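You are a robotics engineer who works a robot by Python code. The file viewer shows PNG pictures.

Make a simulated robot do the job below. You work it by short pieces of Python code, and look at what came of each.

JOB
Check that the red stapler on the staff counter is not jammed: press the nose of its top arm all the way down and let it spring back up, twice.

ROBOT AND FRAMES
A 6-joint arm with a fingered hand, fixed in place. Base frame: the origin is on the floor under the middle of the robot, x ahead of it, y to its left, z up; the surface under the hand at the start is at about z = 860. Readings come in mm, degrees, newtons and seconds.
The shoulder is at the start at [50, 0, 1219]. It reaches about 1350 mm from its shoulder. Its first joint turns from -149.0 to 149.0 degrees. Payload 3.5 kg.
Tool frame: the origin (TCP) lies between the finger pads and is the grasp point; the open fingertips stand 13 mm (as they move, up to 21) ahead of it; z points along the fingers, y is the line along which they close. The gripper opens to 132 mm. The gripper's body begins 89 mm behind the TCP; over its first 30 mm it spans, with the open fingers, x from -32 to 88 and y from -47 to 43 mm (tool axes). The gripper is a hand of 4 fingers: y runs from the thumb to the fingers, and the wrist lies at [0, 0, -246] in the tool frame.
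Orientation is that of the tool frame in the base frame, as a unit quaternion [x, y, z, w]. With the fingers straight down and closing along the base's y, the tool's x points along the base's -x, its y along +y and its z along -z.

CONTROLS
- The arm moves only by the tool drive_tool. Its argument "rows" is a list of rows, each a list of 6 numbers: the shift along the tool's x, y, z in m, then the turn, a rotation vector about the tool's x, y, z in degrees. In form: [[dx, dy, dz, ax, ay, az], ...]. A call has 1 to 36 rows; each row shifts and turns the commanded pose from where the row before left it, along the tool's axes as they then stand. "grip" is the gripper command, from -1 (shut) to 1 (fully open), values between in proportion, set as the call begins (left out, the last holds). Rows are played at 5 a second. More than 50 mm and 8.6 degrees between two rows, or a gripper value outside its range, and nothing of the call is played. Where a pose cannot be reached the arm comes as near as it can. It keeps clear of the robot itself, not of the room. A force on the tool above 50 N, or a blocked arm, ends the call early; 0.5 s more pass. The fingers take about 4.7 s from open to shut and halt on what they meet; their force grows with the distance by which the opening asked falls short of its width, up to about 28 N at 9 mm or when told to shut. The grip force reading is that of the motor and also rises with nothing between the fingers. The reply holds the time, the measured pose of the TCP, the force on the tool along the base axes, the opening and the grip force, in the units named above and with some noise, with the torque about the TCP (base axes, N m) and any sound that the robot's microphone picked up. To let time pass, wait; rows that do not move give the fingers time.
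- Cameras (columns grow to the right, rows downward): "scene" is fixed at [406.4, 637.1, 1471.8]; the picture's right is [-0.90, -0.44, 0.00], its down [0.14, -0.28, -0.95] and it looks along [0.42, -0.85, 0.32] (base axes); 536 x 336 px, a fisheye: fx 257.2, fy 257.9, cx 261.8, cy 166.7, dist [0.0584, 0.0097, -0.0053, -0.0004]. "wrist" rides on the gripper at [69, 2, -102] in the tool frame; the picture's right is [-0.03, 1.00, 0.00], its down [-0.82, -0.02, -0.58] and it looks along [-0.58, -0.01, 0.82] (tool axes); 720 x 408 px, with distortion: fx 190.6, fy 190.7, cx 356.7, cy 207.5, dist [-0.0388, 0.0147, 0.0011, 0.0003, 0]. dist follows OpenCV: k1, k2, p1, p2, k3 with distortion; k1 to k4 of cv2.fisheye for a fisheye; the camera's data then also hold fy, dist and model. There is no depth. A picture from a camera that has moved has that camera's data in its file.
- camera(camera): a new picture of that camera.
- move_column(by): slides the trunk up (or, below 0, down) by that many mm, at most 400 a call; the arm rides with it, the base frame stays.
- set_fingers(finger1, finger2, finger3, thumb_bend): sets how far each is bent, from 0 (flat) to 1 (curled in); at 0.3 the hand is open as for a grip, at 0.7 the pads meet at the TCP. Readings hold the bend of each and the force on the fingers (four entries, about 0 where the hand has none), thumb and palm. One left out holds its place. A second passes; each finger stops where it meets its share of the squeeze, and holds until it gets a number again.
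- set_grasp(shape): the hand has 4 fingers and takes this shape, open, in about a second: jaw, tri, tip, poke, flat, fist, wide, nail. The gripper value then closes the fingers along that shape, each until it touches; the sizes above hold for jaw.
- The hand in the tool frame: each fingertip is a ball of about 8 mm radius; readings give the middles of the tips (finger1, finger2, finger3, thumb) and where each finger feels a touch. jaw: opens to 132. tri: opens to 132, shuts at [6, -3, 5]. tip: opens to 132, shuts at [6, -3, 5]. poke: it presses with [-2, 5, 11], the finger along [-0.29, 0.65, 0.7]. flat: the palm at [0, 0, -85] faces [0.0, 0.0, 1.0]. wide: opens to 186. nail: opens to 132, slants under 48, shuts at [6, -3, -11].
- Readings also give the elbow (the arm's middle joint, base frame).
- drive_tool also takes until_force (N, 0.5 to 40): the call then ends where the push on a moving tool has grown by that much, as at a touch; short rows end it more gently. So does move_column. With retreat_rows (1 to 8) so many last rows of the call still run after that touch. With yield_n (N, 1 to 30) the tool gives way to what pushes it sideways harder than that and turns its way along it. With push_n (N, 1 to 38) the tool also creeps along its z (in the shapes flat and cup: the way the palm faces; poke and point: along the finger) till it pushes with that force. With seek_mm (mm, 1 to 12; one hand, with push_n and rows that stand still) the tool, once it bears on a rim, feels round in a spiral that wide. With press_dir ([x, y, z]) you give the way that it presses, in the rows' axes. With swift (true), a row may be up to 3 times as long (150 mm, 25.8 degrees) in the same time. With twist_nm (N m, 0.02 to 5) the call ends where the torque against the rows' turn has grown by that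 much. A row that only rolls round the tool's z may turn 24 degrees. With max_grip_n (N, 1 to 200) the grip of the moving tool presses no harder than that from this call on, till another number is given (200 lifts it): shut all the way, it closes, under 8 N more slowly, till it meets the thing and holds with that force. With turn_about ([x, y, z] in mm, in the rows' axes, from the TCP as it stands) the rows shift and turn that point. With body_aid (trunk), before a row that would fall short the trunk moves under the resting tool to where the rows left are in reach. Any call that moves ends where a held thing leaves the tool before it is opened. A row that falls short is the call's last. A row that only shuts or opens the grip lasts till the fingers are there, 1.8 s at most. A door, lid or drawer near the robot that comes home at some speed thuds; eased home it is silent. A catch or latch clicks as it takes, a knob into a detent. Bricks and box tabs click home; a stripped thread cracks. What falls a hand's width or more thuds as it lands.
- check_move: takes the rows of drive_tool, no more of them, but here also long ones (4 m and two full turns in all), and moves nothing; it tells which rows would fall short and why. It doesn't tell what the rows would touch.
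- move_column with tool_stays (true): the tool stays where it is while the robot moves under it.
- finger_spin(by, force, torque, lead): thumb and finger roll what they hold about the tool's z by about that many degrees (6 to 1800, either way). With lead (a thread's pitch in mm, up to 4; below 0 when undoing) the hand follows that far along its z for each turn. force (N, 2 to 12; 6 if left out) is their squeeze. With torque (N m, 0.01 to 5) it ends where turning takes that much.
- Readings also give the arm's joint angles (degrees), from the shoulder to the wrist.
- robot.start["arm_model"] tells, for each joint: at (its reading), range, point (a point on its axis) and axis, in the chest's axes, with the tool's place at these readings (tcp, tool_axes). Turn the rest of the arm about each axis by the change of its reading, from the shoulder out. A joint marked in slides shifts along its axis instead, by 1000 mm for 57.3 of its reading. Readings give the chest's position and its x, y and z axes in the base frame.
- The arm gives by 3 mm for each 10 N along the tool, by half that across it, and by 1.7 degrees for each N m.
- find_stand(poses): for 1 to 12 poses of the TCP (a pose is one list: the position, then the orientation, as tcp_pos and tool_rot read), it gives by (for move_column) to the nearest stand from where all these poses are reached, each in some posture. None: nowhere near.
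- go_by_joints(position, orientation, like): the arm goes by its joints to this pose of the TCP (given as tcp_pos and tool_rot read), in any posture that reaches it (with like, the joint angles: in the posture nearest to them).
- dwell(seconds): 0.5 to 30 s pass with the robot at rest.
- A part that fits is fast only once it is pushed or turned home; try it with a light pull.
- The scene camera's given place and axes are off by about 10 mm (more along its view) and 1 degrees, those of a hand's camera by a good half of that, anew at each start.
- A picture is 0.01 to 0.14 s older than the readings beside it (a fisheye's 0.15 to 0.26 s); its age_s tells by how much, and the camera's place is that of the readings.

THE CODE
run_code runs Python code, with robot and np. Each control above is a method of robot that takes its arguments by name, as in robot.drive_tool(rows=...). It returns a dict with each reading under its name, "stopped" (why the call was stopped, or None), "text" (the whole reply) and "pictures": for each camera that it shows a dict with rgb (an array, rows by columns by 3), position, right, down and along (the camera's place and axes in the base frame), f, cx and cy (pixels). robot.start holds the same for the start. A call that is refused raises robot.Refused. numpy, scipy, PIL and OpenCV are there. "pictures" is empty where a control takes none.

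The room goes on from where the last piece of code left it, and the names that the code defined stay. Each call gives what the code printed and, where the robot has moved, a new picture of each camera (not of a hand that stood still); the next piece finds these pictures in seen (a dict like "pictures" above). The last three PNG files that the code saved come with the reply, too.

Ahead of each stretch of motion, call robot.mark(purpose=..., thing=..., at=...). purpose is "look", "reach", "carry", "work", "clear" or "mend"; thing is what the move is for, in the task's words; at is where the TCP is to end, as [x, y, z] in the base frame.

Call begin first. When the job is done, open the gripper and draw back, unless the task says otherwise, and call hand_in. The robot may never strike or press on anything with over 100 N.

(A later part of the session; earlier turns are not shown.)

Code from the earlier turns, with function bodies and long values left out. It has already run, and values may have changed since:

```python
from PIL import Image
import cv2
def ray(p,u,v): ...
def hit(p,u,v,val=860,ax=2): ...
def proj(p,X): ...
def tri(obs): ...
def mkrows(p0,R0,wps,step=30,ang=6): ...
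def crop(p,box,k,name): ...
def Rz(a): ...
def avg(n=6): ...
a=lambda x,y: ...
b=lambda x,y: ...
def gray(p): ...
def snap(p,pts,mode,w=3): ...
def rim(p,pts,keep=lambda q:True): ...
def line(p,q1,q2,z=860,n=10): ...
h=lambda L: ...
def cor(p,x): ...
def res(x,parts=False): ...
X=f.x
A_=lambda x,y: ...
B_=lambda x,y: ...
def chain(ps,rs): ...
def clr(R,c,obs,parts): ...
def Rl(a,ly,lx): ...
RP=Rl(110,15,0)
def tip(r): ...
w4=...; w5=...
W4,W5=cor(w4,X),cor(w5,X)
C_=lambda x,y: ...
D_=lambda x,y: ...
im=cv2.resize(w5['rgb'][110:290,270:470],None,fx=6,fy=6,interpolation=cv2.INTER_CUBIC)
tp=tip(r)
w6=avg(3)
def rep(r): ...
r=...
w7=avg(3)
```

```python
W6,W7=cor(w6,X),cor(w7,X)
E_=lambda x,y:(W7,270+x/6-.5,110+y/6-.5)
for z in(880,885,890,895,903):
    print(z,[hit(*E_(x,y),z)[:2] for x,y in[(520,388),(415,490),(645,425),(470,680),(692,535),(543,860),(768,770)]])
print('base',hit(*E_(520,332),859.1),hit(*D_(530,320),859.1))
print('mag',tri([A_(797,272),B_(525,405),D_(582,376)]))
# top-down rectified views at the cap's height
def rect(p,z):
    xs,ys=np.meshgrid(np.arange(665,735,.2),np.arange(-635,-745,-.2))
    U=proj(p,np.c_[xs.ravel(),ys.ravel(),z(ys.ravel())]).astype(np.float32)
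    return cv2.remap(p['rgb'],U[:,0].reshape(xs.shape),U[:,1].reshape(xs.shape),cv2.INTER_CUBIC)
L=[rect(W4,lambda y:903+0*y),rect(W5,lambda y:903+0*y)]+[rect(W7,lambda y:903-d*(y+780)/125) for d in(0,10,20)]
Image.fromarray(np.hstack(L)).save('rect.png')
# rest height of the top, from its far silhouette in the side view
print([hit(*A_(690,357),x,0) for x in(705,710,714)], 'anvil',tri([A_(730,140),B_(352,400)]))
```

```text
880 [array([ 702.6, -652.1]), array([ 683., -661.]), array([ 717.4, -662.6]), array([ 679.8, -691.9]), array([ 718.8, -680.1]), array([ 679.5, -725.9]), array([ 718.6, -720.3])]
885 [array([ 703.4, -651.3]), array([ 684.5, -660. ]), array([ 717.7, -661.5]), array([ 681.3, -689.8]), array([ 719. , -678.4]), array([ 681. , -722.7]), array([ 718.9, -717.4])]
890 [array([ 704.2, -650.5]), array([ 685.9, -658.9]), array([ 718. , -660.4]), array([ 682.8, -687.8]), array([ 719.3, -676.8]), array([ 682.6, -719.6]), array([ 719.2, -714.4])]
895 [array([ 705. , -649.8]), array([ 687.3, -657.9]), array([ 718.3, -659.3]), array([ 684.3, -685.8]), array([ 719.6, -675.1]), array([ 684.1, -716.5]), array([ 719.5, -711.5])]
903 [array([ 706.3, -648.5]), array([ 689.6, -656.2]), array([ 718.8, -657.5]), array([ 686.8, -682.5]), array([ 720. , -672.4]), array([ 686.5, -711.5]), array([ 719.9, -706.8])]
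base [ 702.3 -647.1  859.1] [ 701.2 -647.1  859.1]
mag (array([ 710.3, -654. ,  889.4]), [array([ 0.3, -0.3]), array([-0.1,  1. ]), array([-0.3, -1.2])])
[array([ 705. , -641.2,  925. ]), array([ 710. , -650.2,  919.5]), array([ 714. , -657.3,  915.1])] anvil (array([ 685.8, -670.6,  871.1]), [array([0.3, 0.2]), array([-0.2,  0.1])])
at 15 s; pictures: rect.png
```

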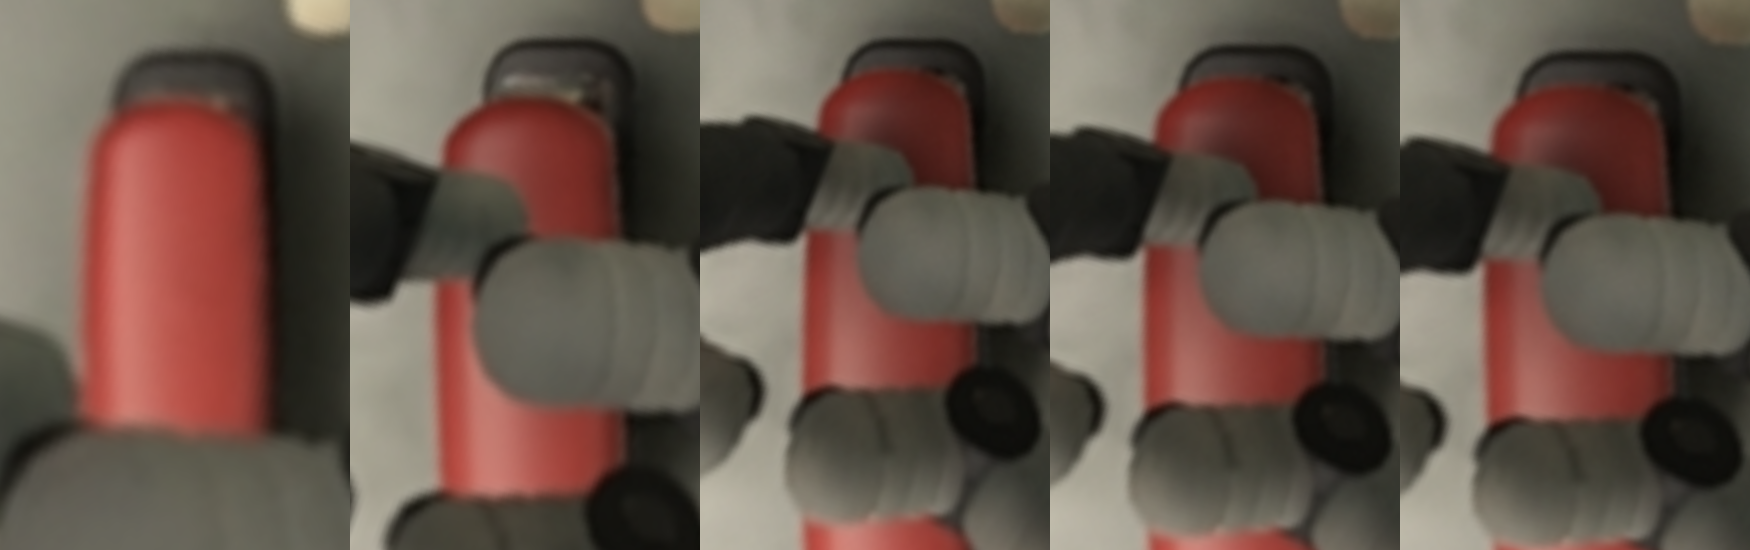

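```python
robot.mark(purpose="work",thing="nose of the red stapler's top arm",at=[700,-671,946])
r=robot.move_column(by=32);rep(r)
w8=avg(3);W8=cor(w8,X);crop(w8,(270,110,470,290),6,'c8.png')
Image.fromarray(np.hstack([rect(p,lambda y:903+0*y) for p in(W5,W7,W8)])).save('rect.png')
```

```text
15.9 tcp [700.0, -671.2, 942.4] tip [ 699.  -669.3  936.5] F [0.2, 0.5, -0.4] ff [0.1, 0.1, 0.0, 0.1, 0.0, 0.1] th [0.0, -1.0, 6.2] [-845.0, 125.0] None None
at 16 s; pictures: scene, wrist, c8.png, rect.png
```

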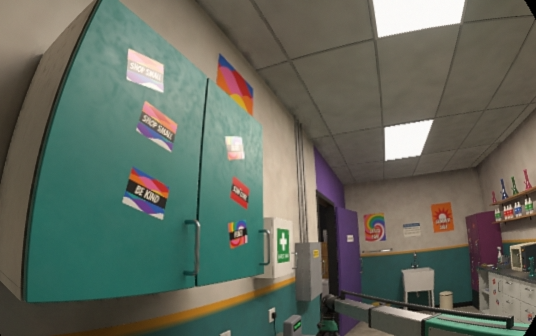

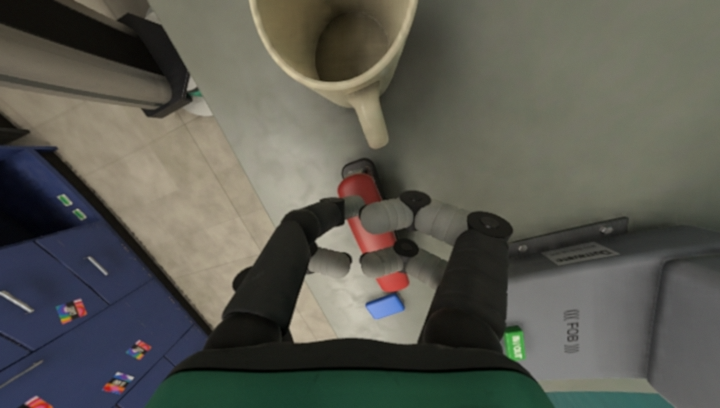

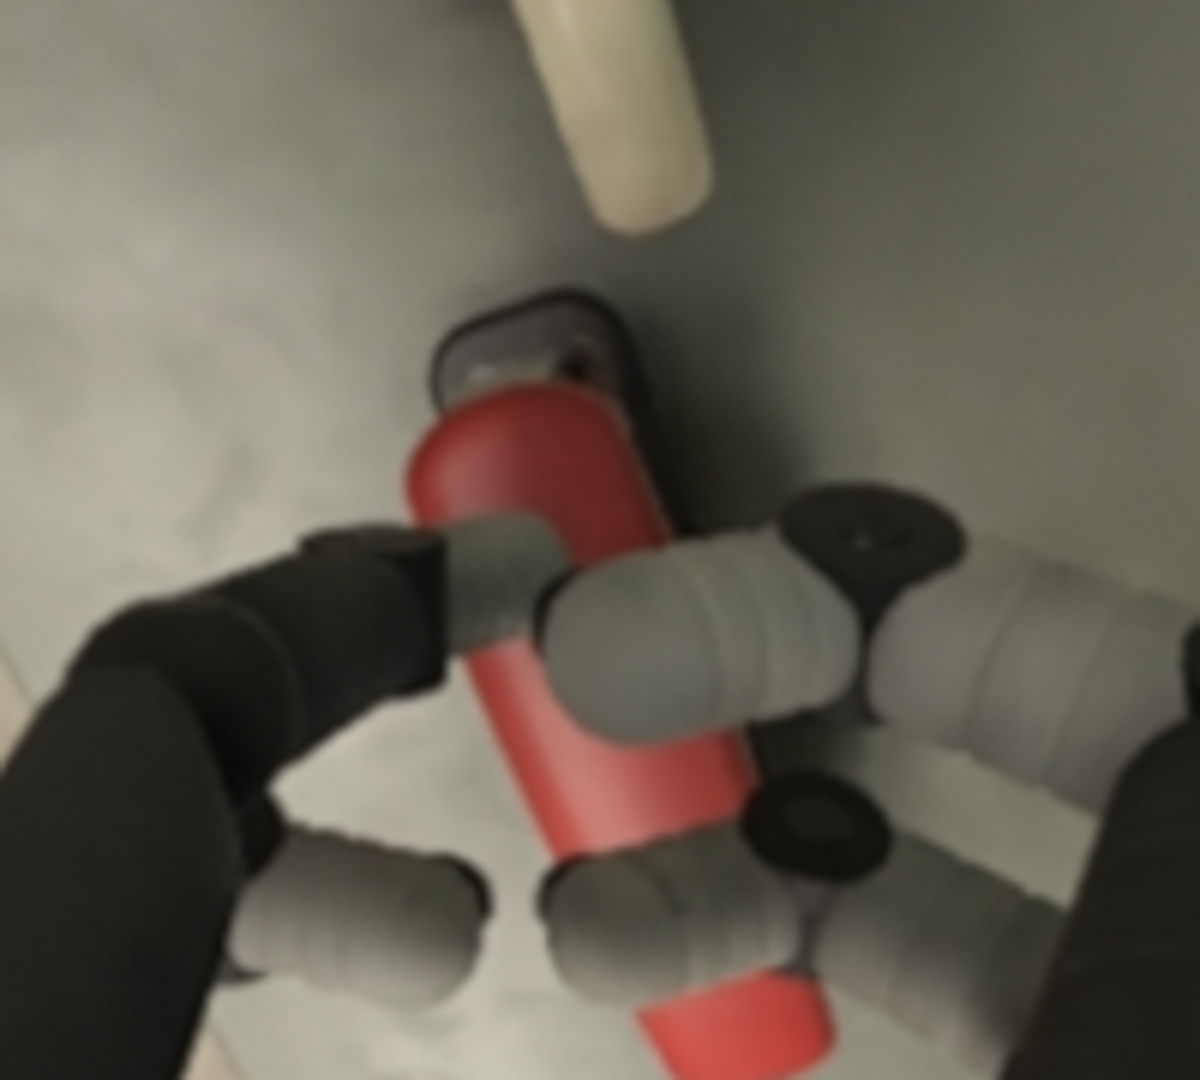

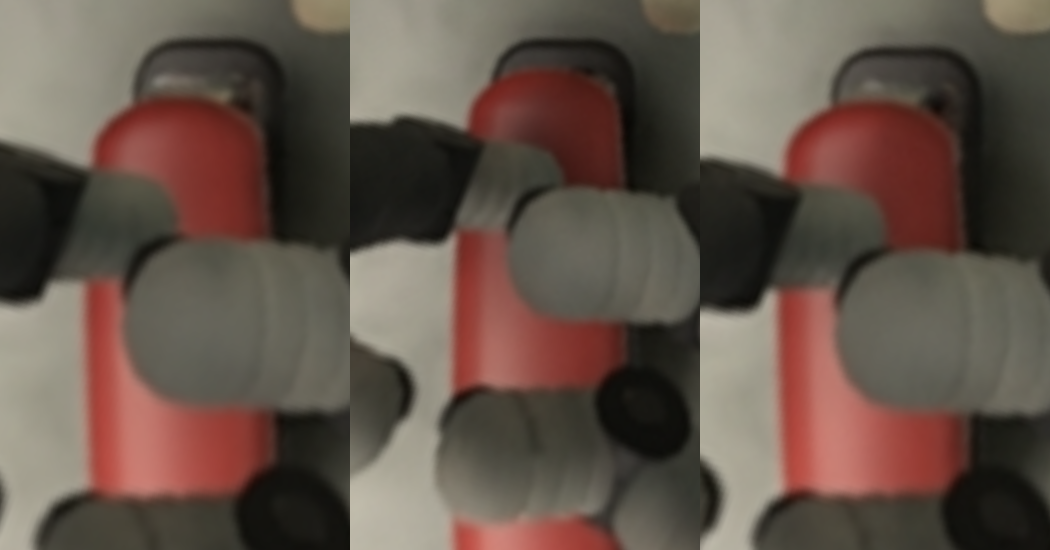

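```python
robot.mark(purpose="work",thing="nose of the red stapler's top arm",at=[699,-670,912])
r=robot.move_column(by=-34,until_force=35);rep(r);print(r['text'])
w9=avg(3);W9=cor(w9,X)
Image.fromarray(np.hstack([rect(p,lambda y:903+0*y) for p in(W7,W8,W9)])).save('rect.png')
```

```text
19.1 tcp [694.9, -667.7, 912.3] tip [ 699.8 -668.3  910.2] F [-2.0, 2.5, 29.4] ff [0.0, 0.0, 0.0, 0.0, 29.2, 0.0] th [0.6, 5.0, 1.9] [-812.0, 158.0] thud the force on the tool changed by as much as was asked; the commanded pose is now the measured one
t: 19.1
tcp_pos: [694.9, -667.7, 912.3]
tool_rot: [0.81, 0.571, 0.079, -0.109]
contact_force: [-2.0, 2.5, 29.4]
moment: [0.01, -0.12, 0.05]
opening: 0.1
grasp_force: 0.0
shape: poke
bend: [0.81, 0.81, 0.81, 0.32]
finger forces: [0.0, 0.0, 0.0, 0.0, 29.2, 0.0]
fingertips: [[18.0, 11.1, -33.2], [-18.4, 10.2, -32.4], [-18.0, -10.7, -33.5], [0.6, 5.0, 1.9]]
touch: [-, -, -, [-0.9, 6.2, 11.1]]
joint angles: [48.7, 0.0, 14.3, 14.3, 10.4, -101.6, -28.1]
elbow: [631.1, -660.0, 1150.0]
trunk travel left (down, up): [-812.0, 158.0]
chest position: [-2.8, 2.1, 1147.7]
chest axes: [[1.0, 0.0, 0.002], [0.0, 1.0, -0.002], [-0.002, 0.002, 1.0]]
heard: thud
stopped: the force on the tool changed by as much as was asked; the commanded pose is now the measured one
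at 19 s; pictures: scene, wrist, rect.png
```

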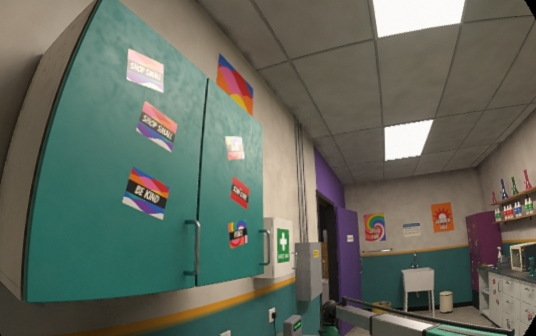

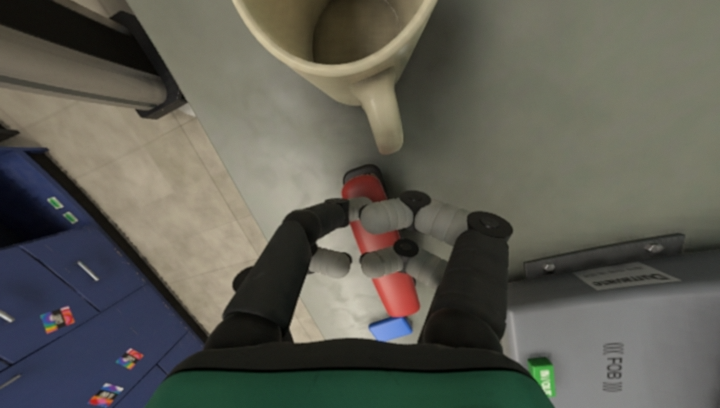

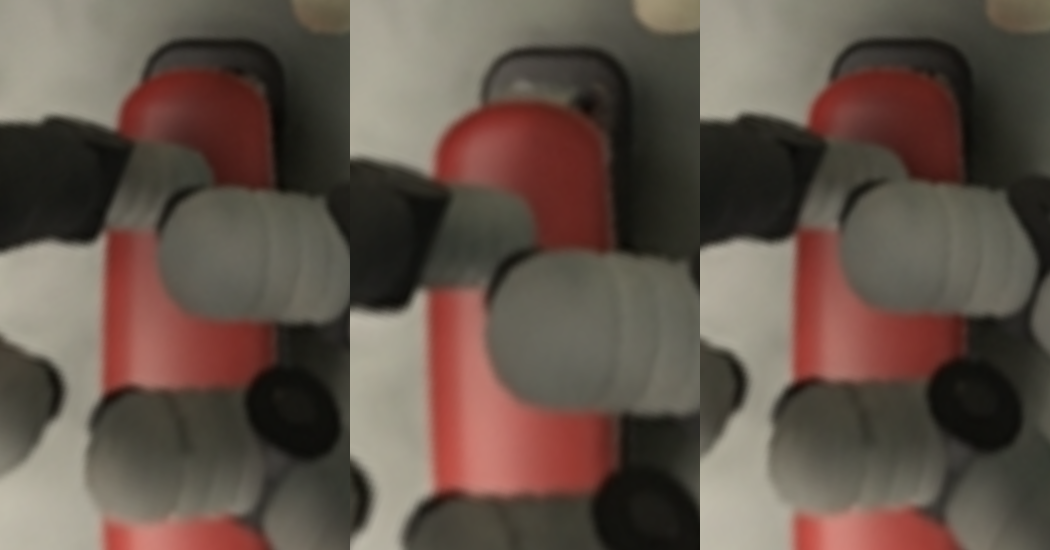

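```python
robot.mark(purpose="clear",thing="red stapler",at=[698,-670,1045])
r=robot.move_column(by=135);rep(r)
if not r['stopped']:
    r=robot.set_grasp(shape='jaw');print(r['text'])
w10=avg(3);W10=cor(w10,X)
Image.fromarray(np.hstack([rect(p,lambda y:903+0*y) for p in(W4,W10)])).save('rect.png')
Image.fromarray(np.vstack([w4['rgb'],w10['rgb']])).save('cmp.png')
```

```text
21.2 tcp [697.1, -668.6, 1044.4] tip [ 697.  -666.1 1038.7] F [-0.7, 0.2, -0.3] ff [0.2, 0.1, 0.0, 0.0, 0.0, 0.1] th [0.8, -0.4, 6.1] [-947.0, 23.0] None None
t: 22.1
tcp_pos: [697.2, -669.0, 1044.4]
tool_rot: [0.81, 0.571, 0.074, -0.11]
contact_force: [-0.2, 0.0, -0.8]
moment: [0.02, 0.01, 0.0]
opening: 130.1
grasp_force: 0.1
shape: jaw
bend: [0.32, 0.32, 0.32, 0.3]
finger forces: [0.0, 0.0, 0.0, 0.0, 0.0, 0.1]
fingertips: [[18.0, 69.8, 6.0], [-17.3, 69.8, 5.8], [-18.4, -71.2, 5.9], [17.5, -72.7, 6.0]]
joint angles: [48.6, 0.0, 14.3, 14.3, 10.1, -101.6, -27.8]
elbow: [634.8, -660.1, 1284.2]
trunk travel left (down, up): [-947.0, 23.0]
chest position: [0.8, 0.5, 1281.8]
chest axes: [[1.0, 0.0, 0.0], [0.0, 1.0, 0.0], [0.0, 0.0, 1.0]]
at 22 s; pictures: scene, wrist, rect.png, cmp.png
```

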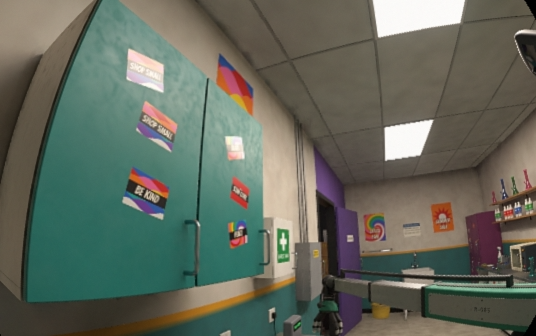

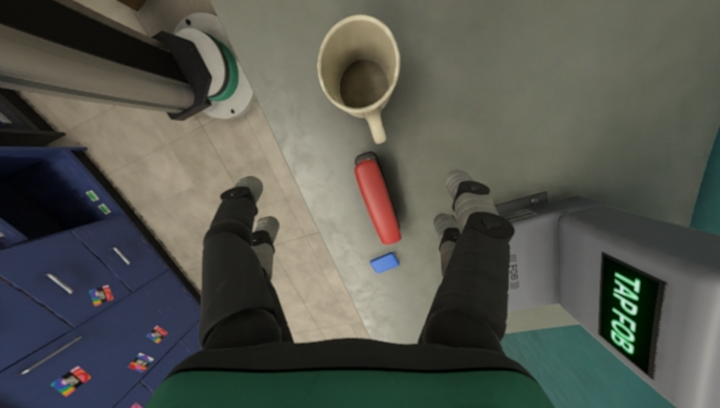

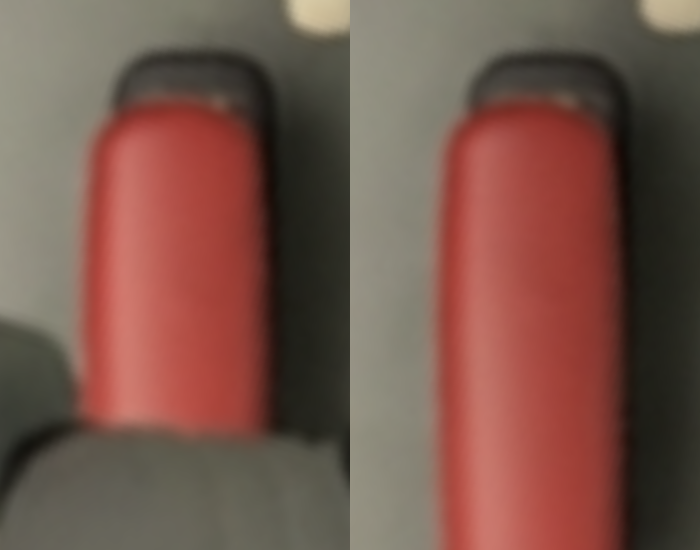

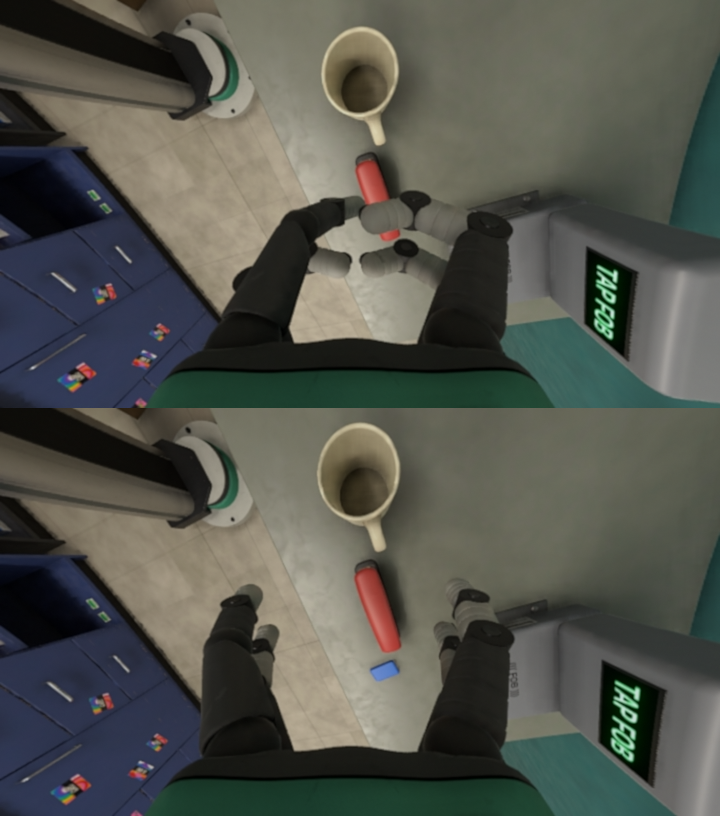

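Request:
hand_in()

```text
Handed in.
```

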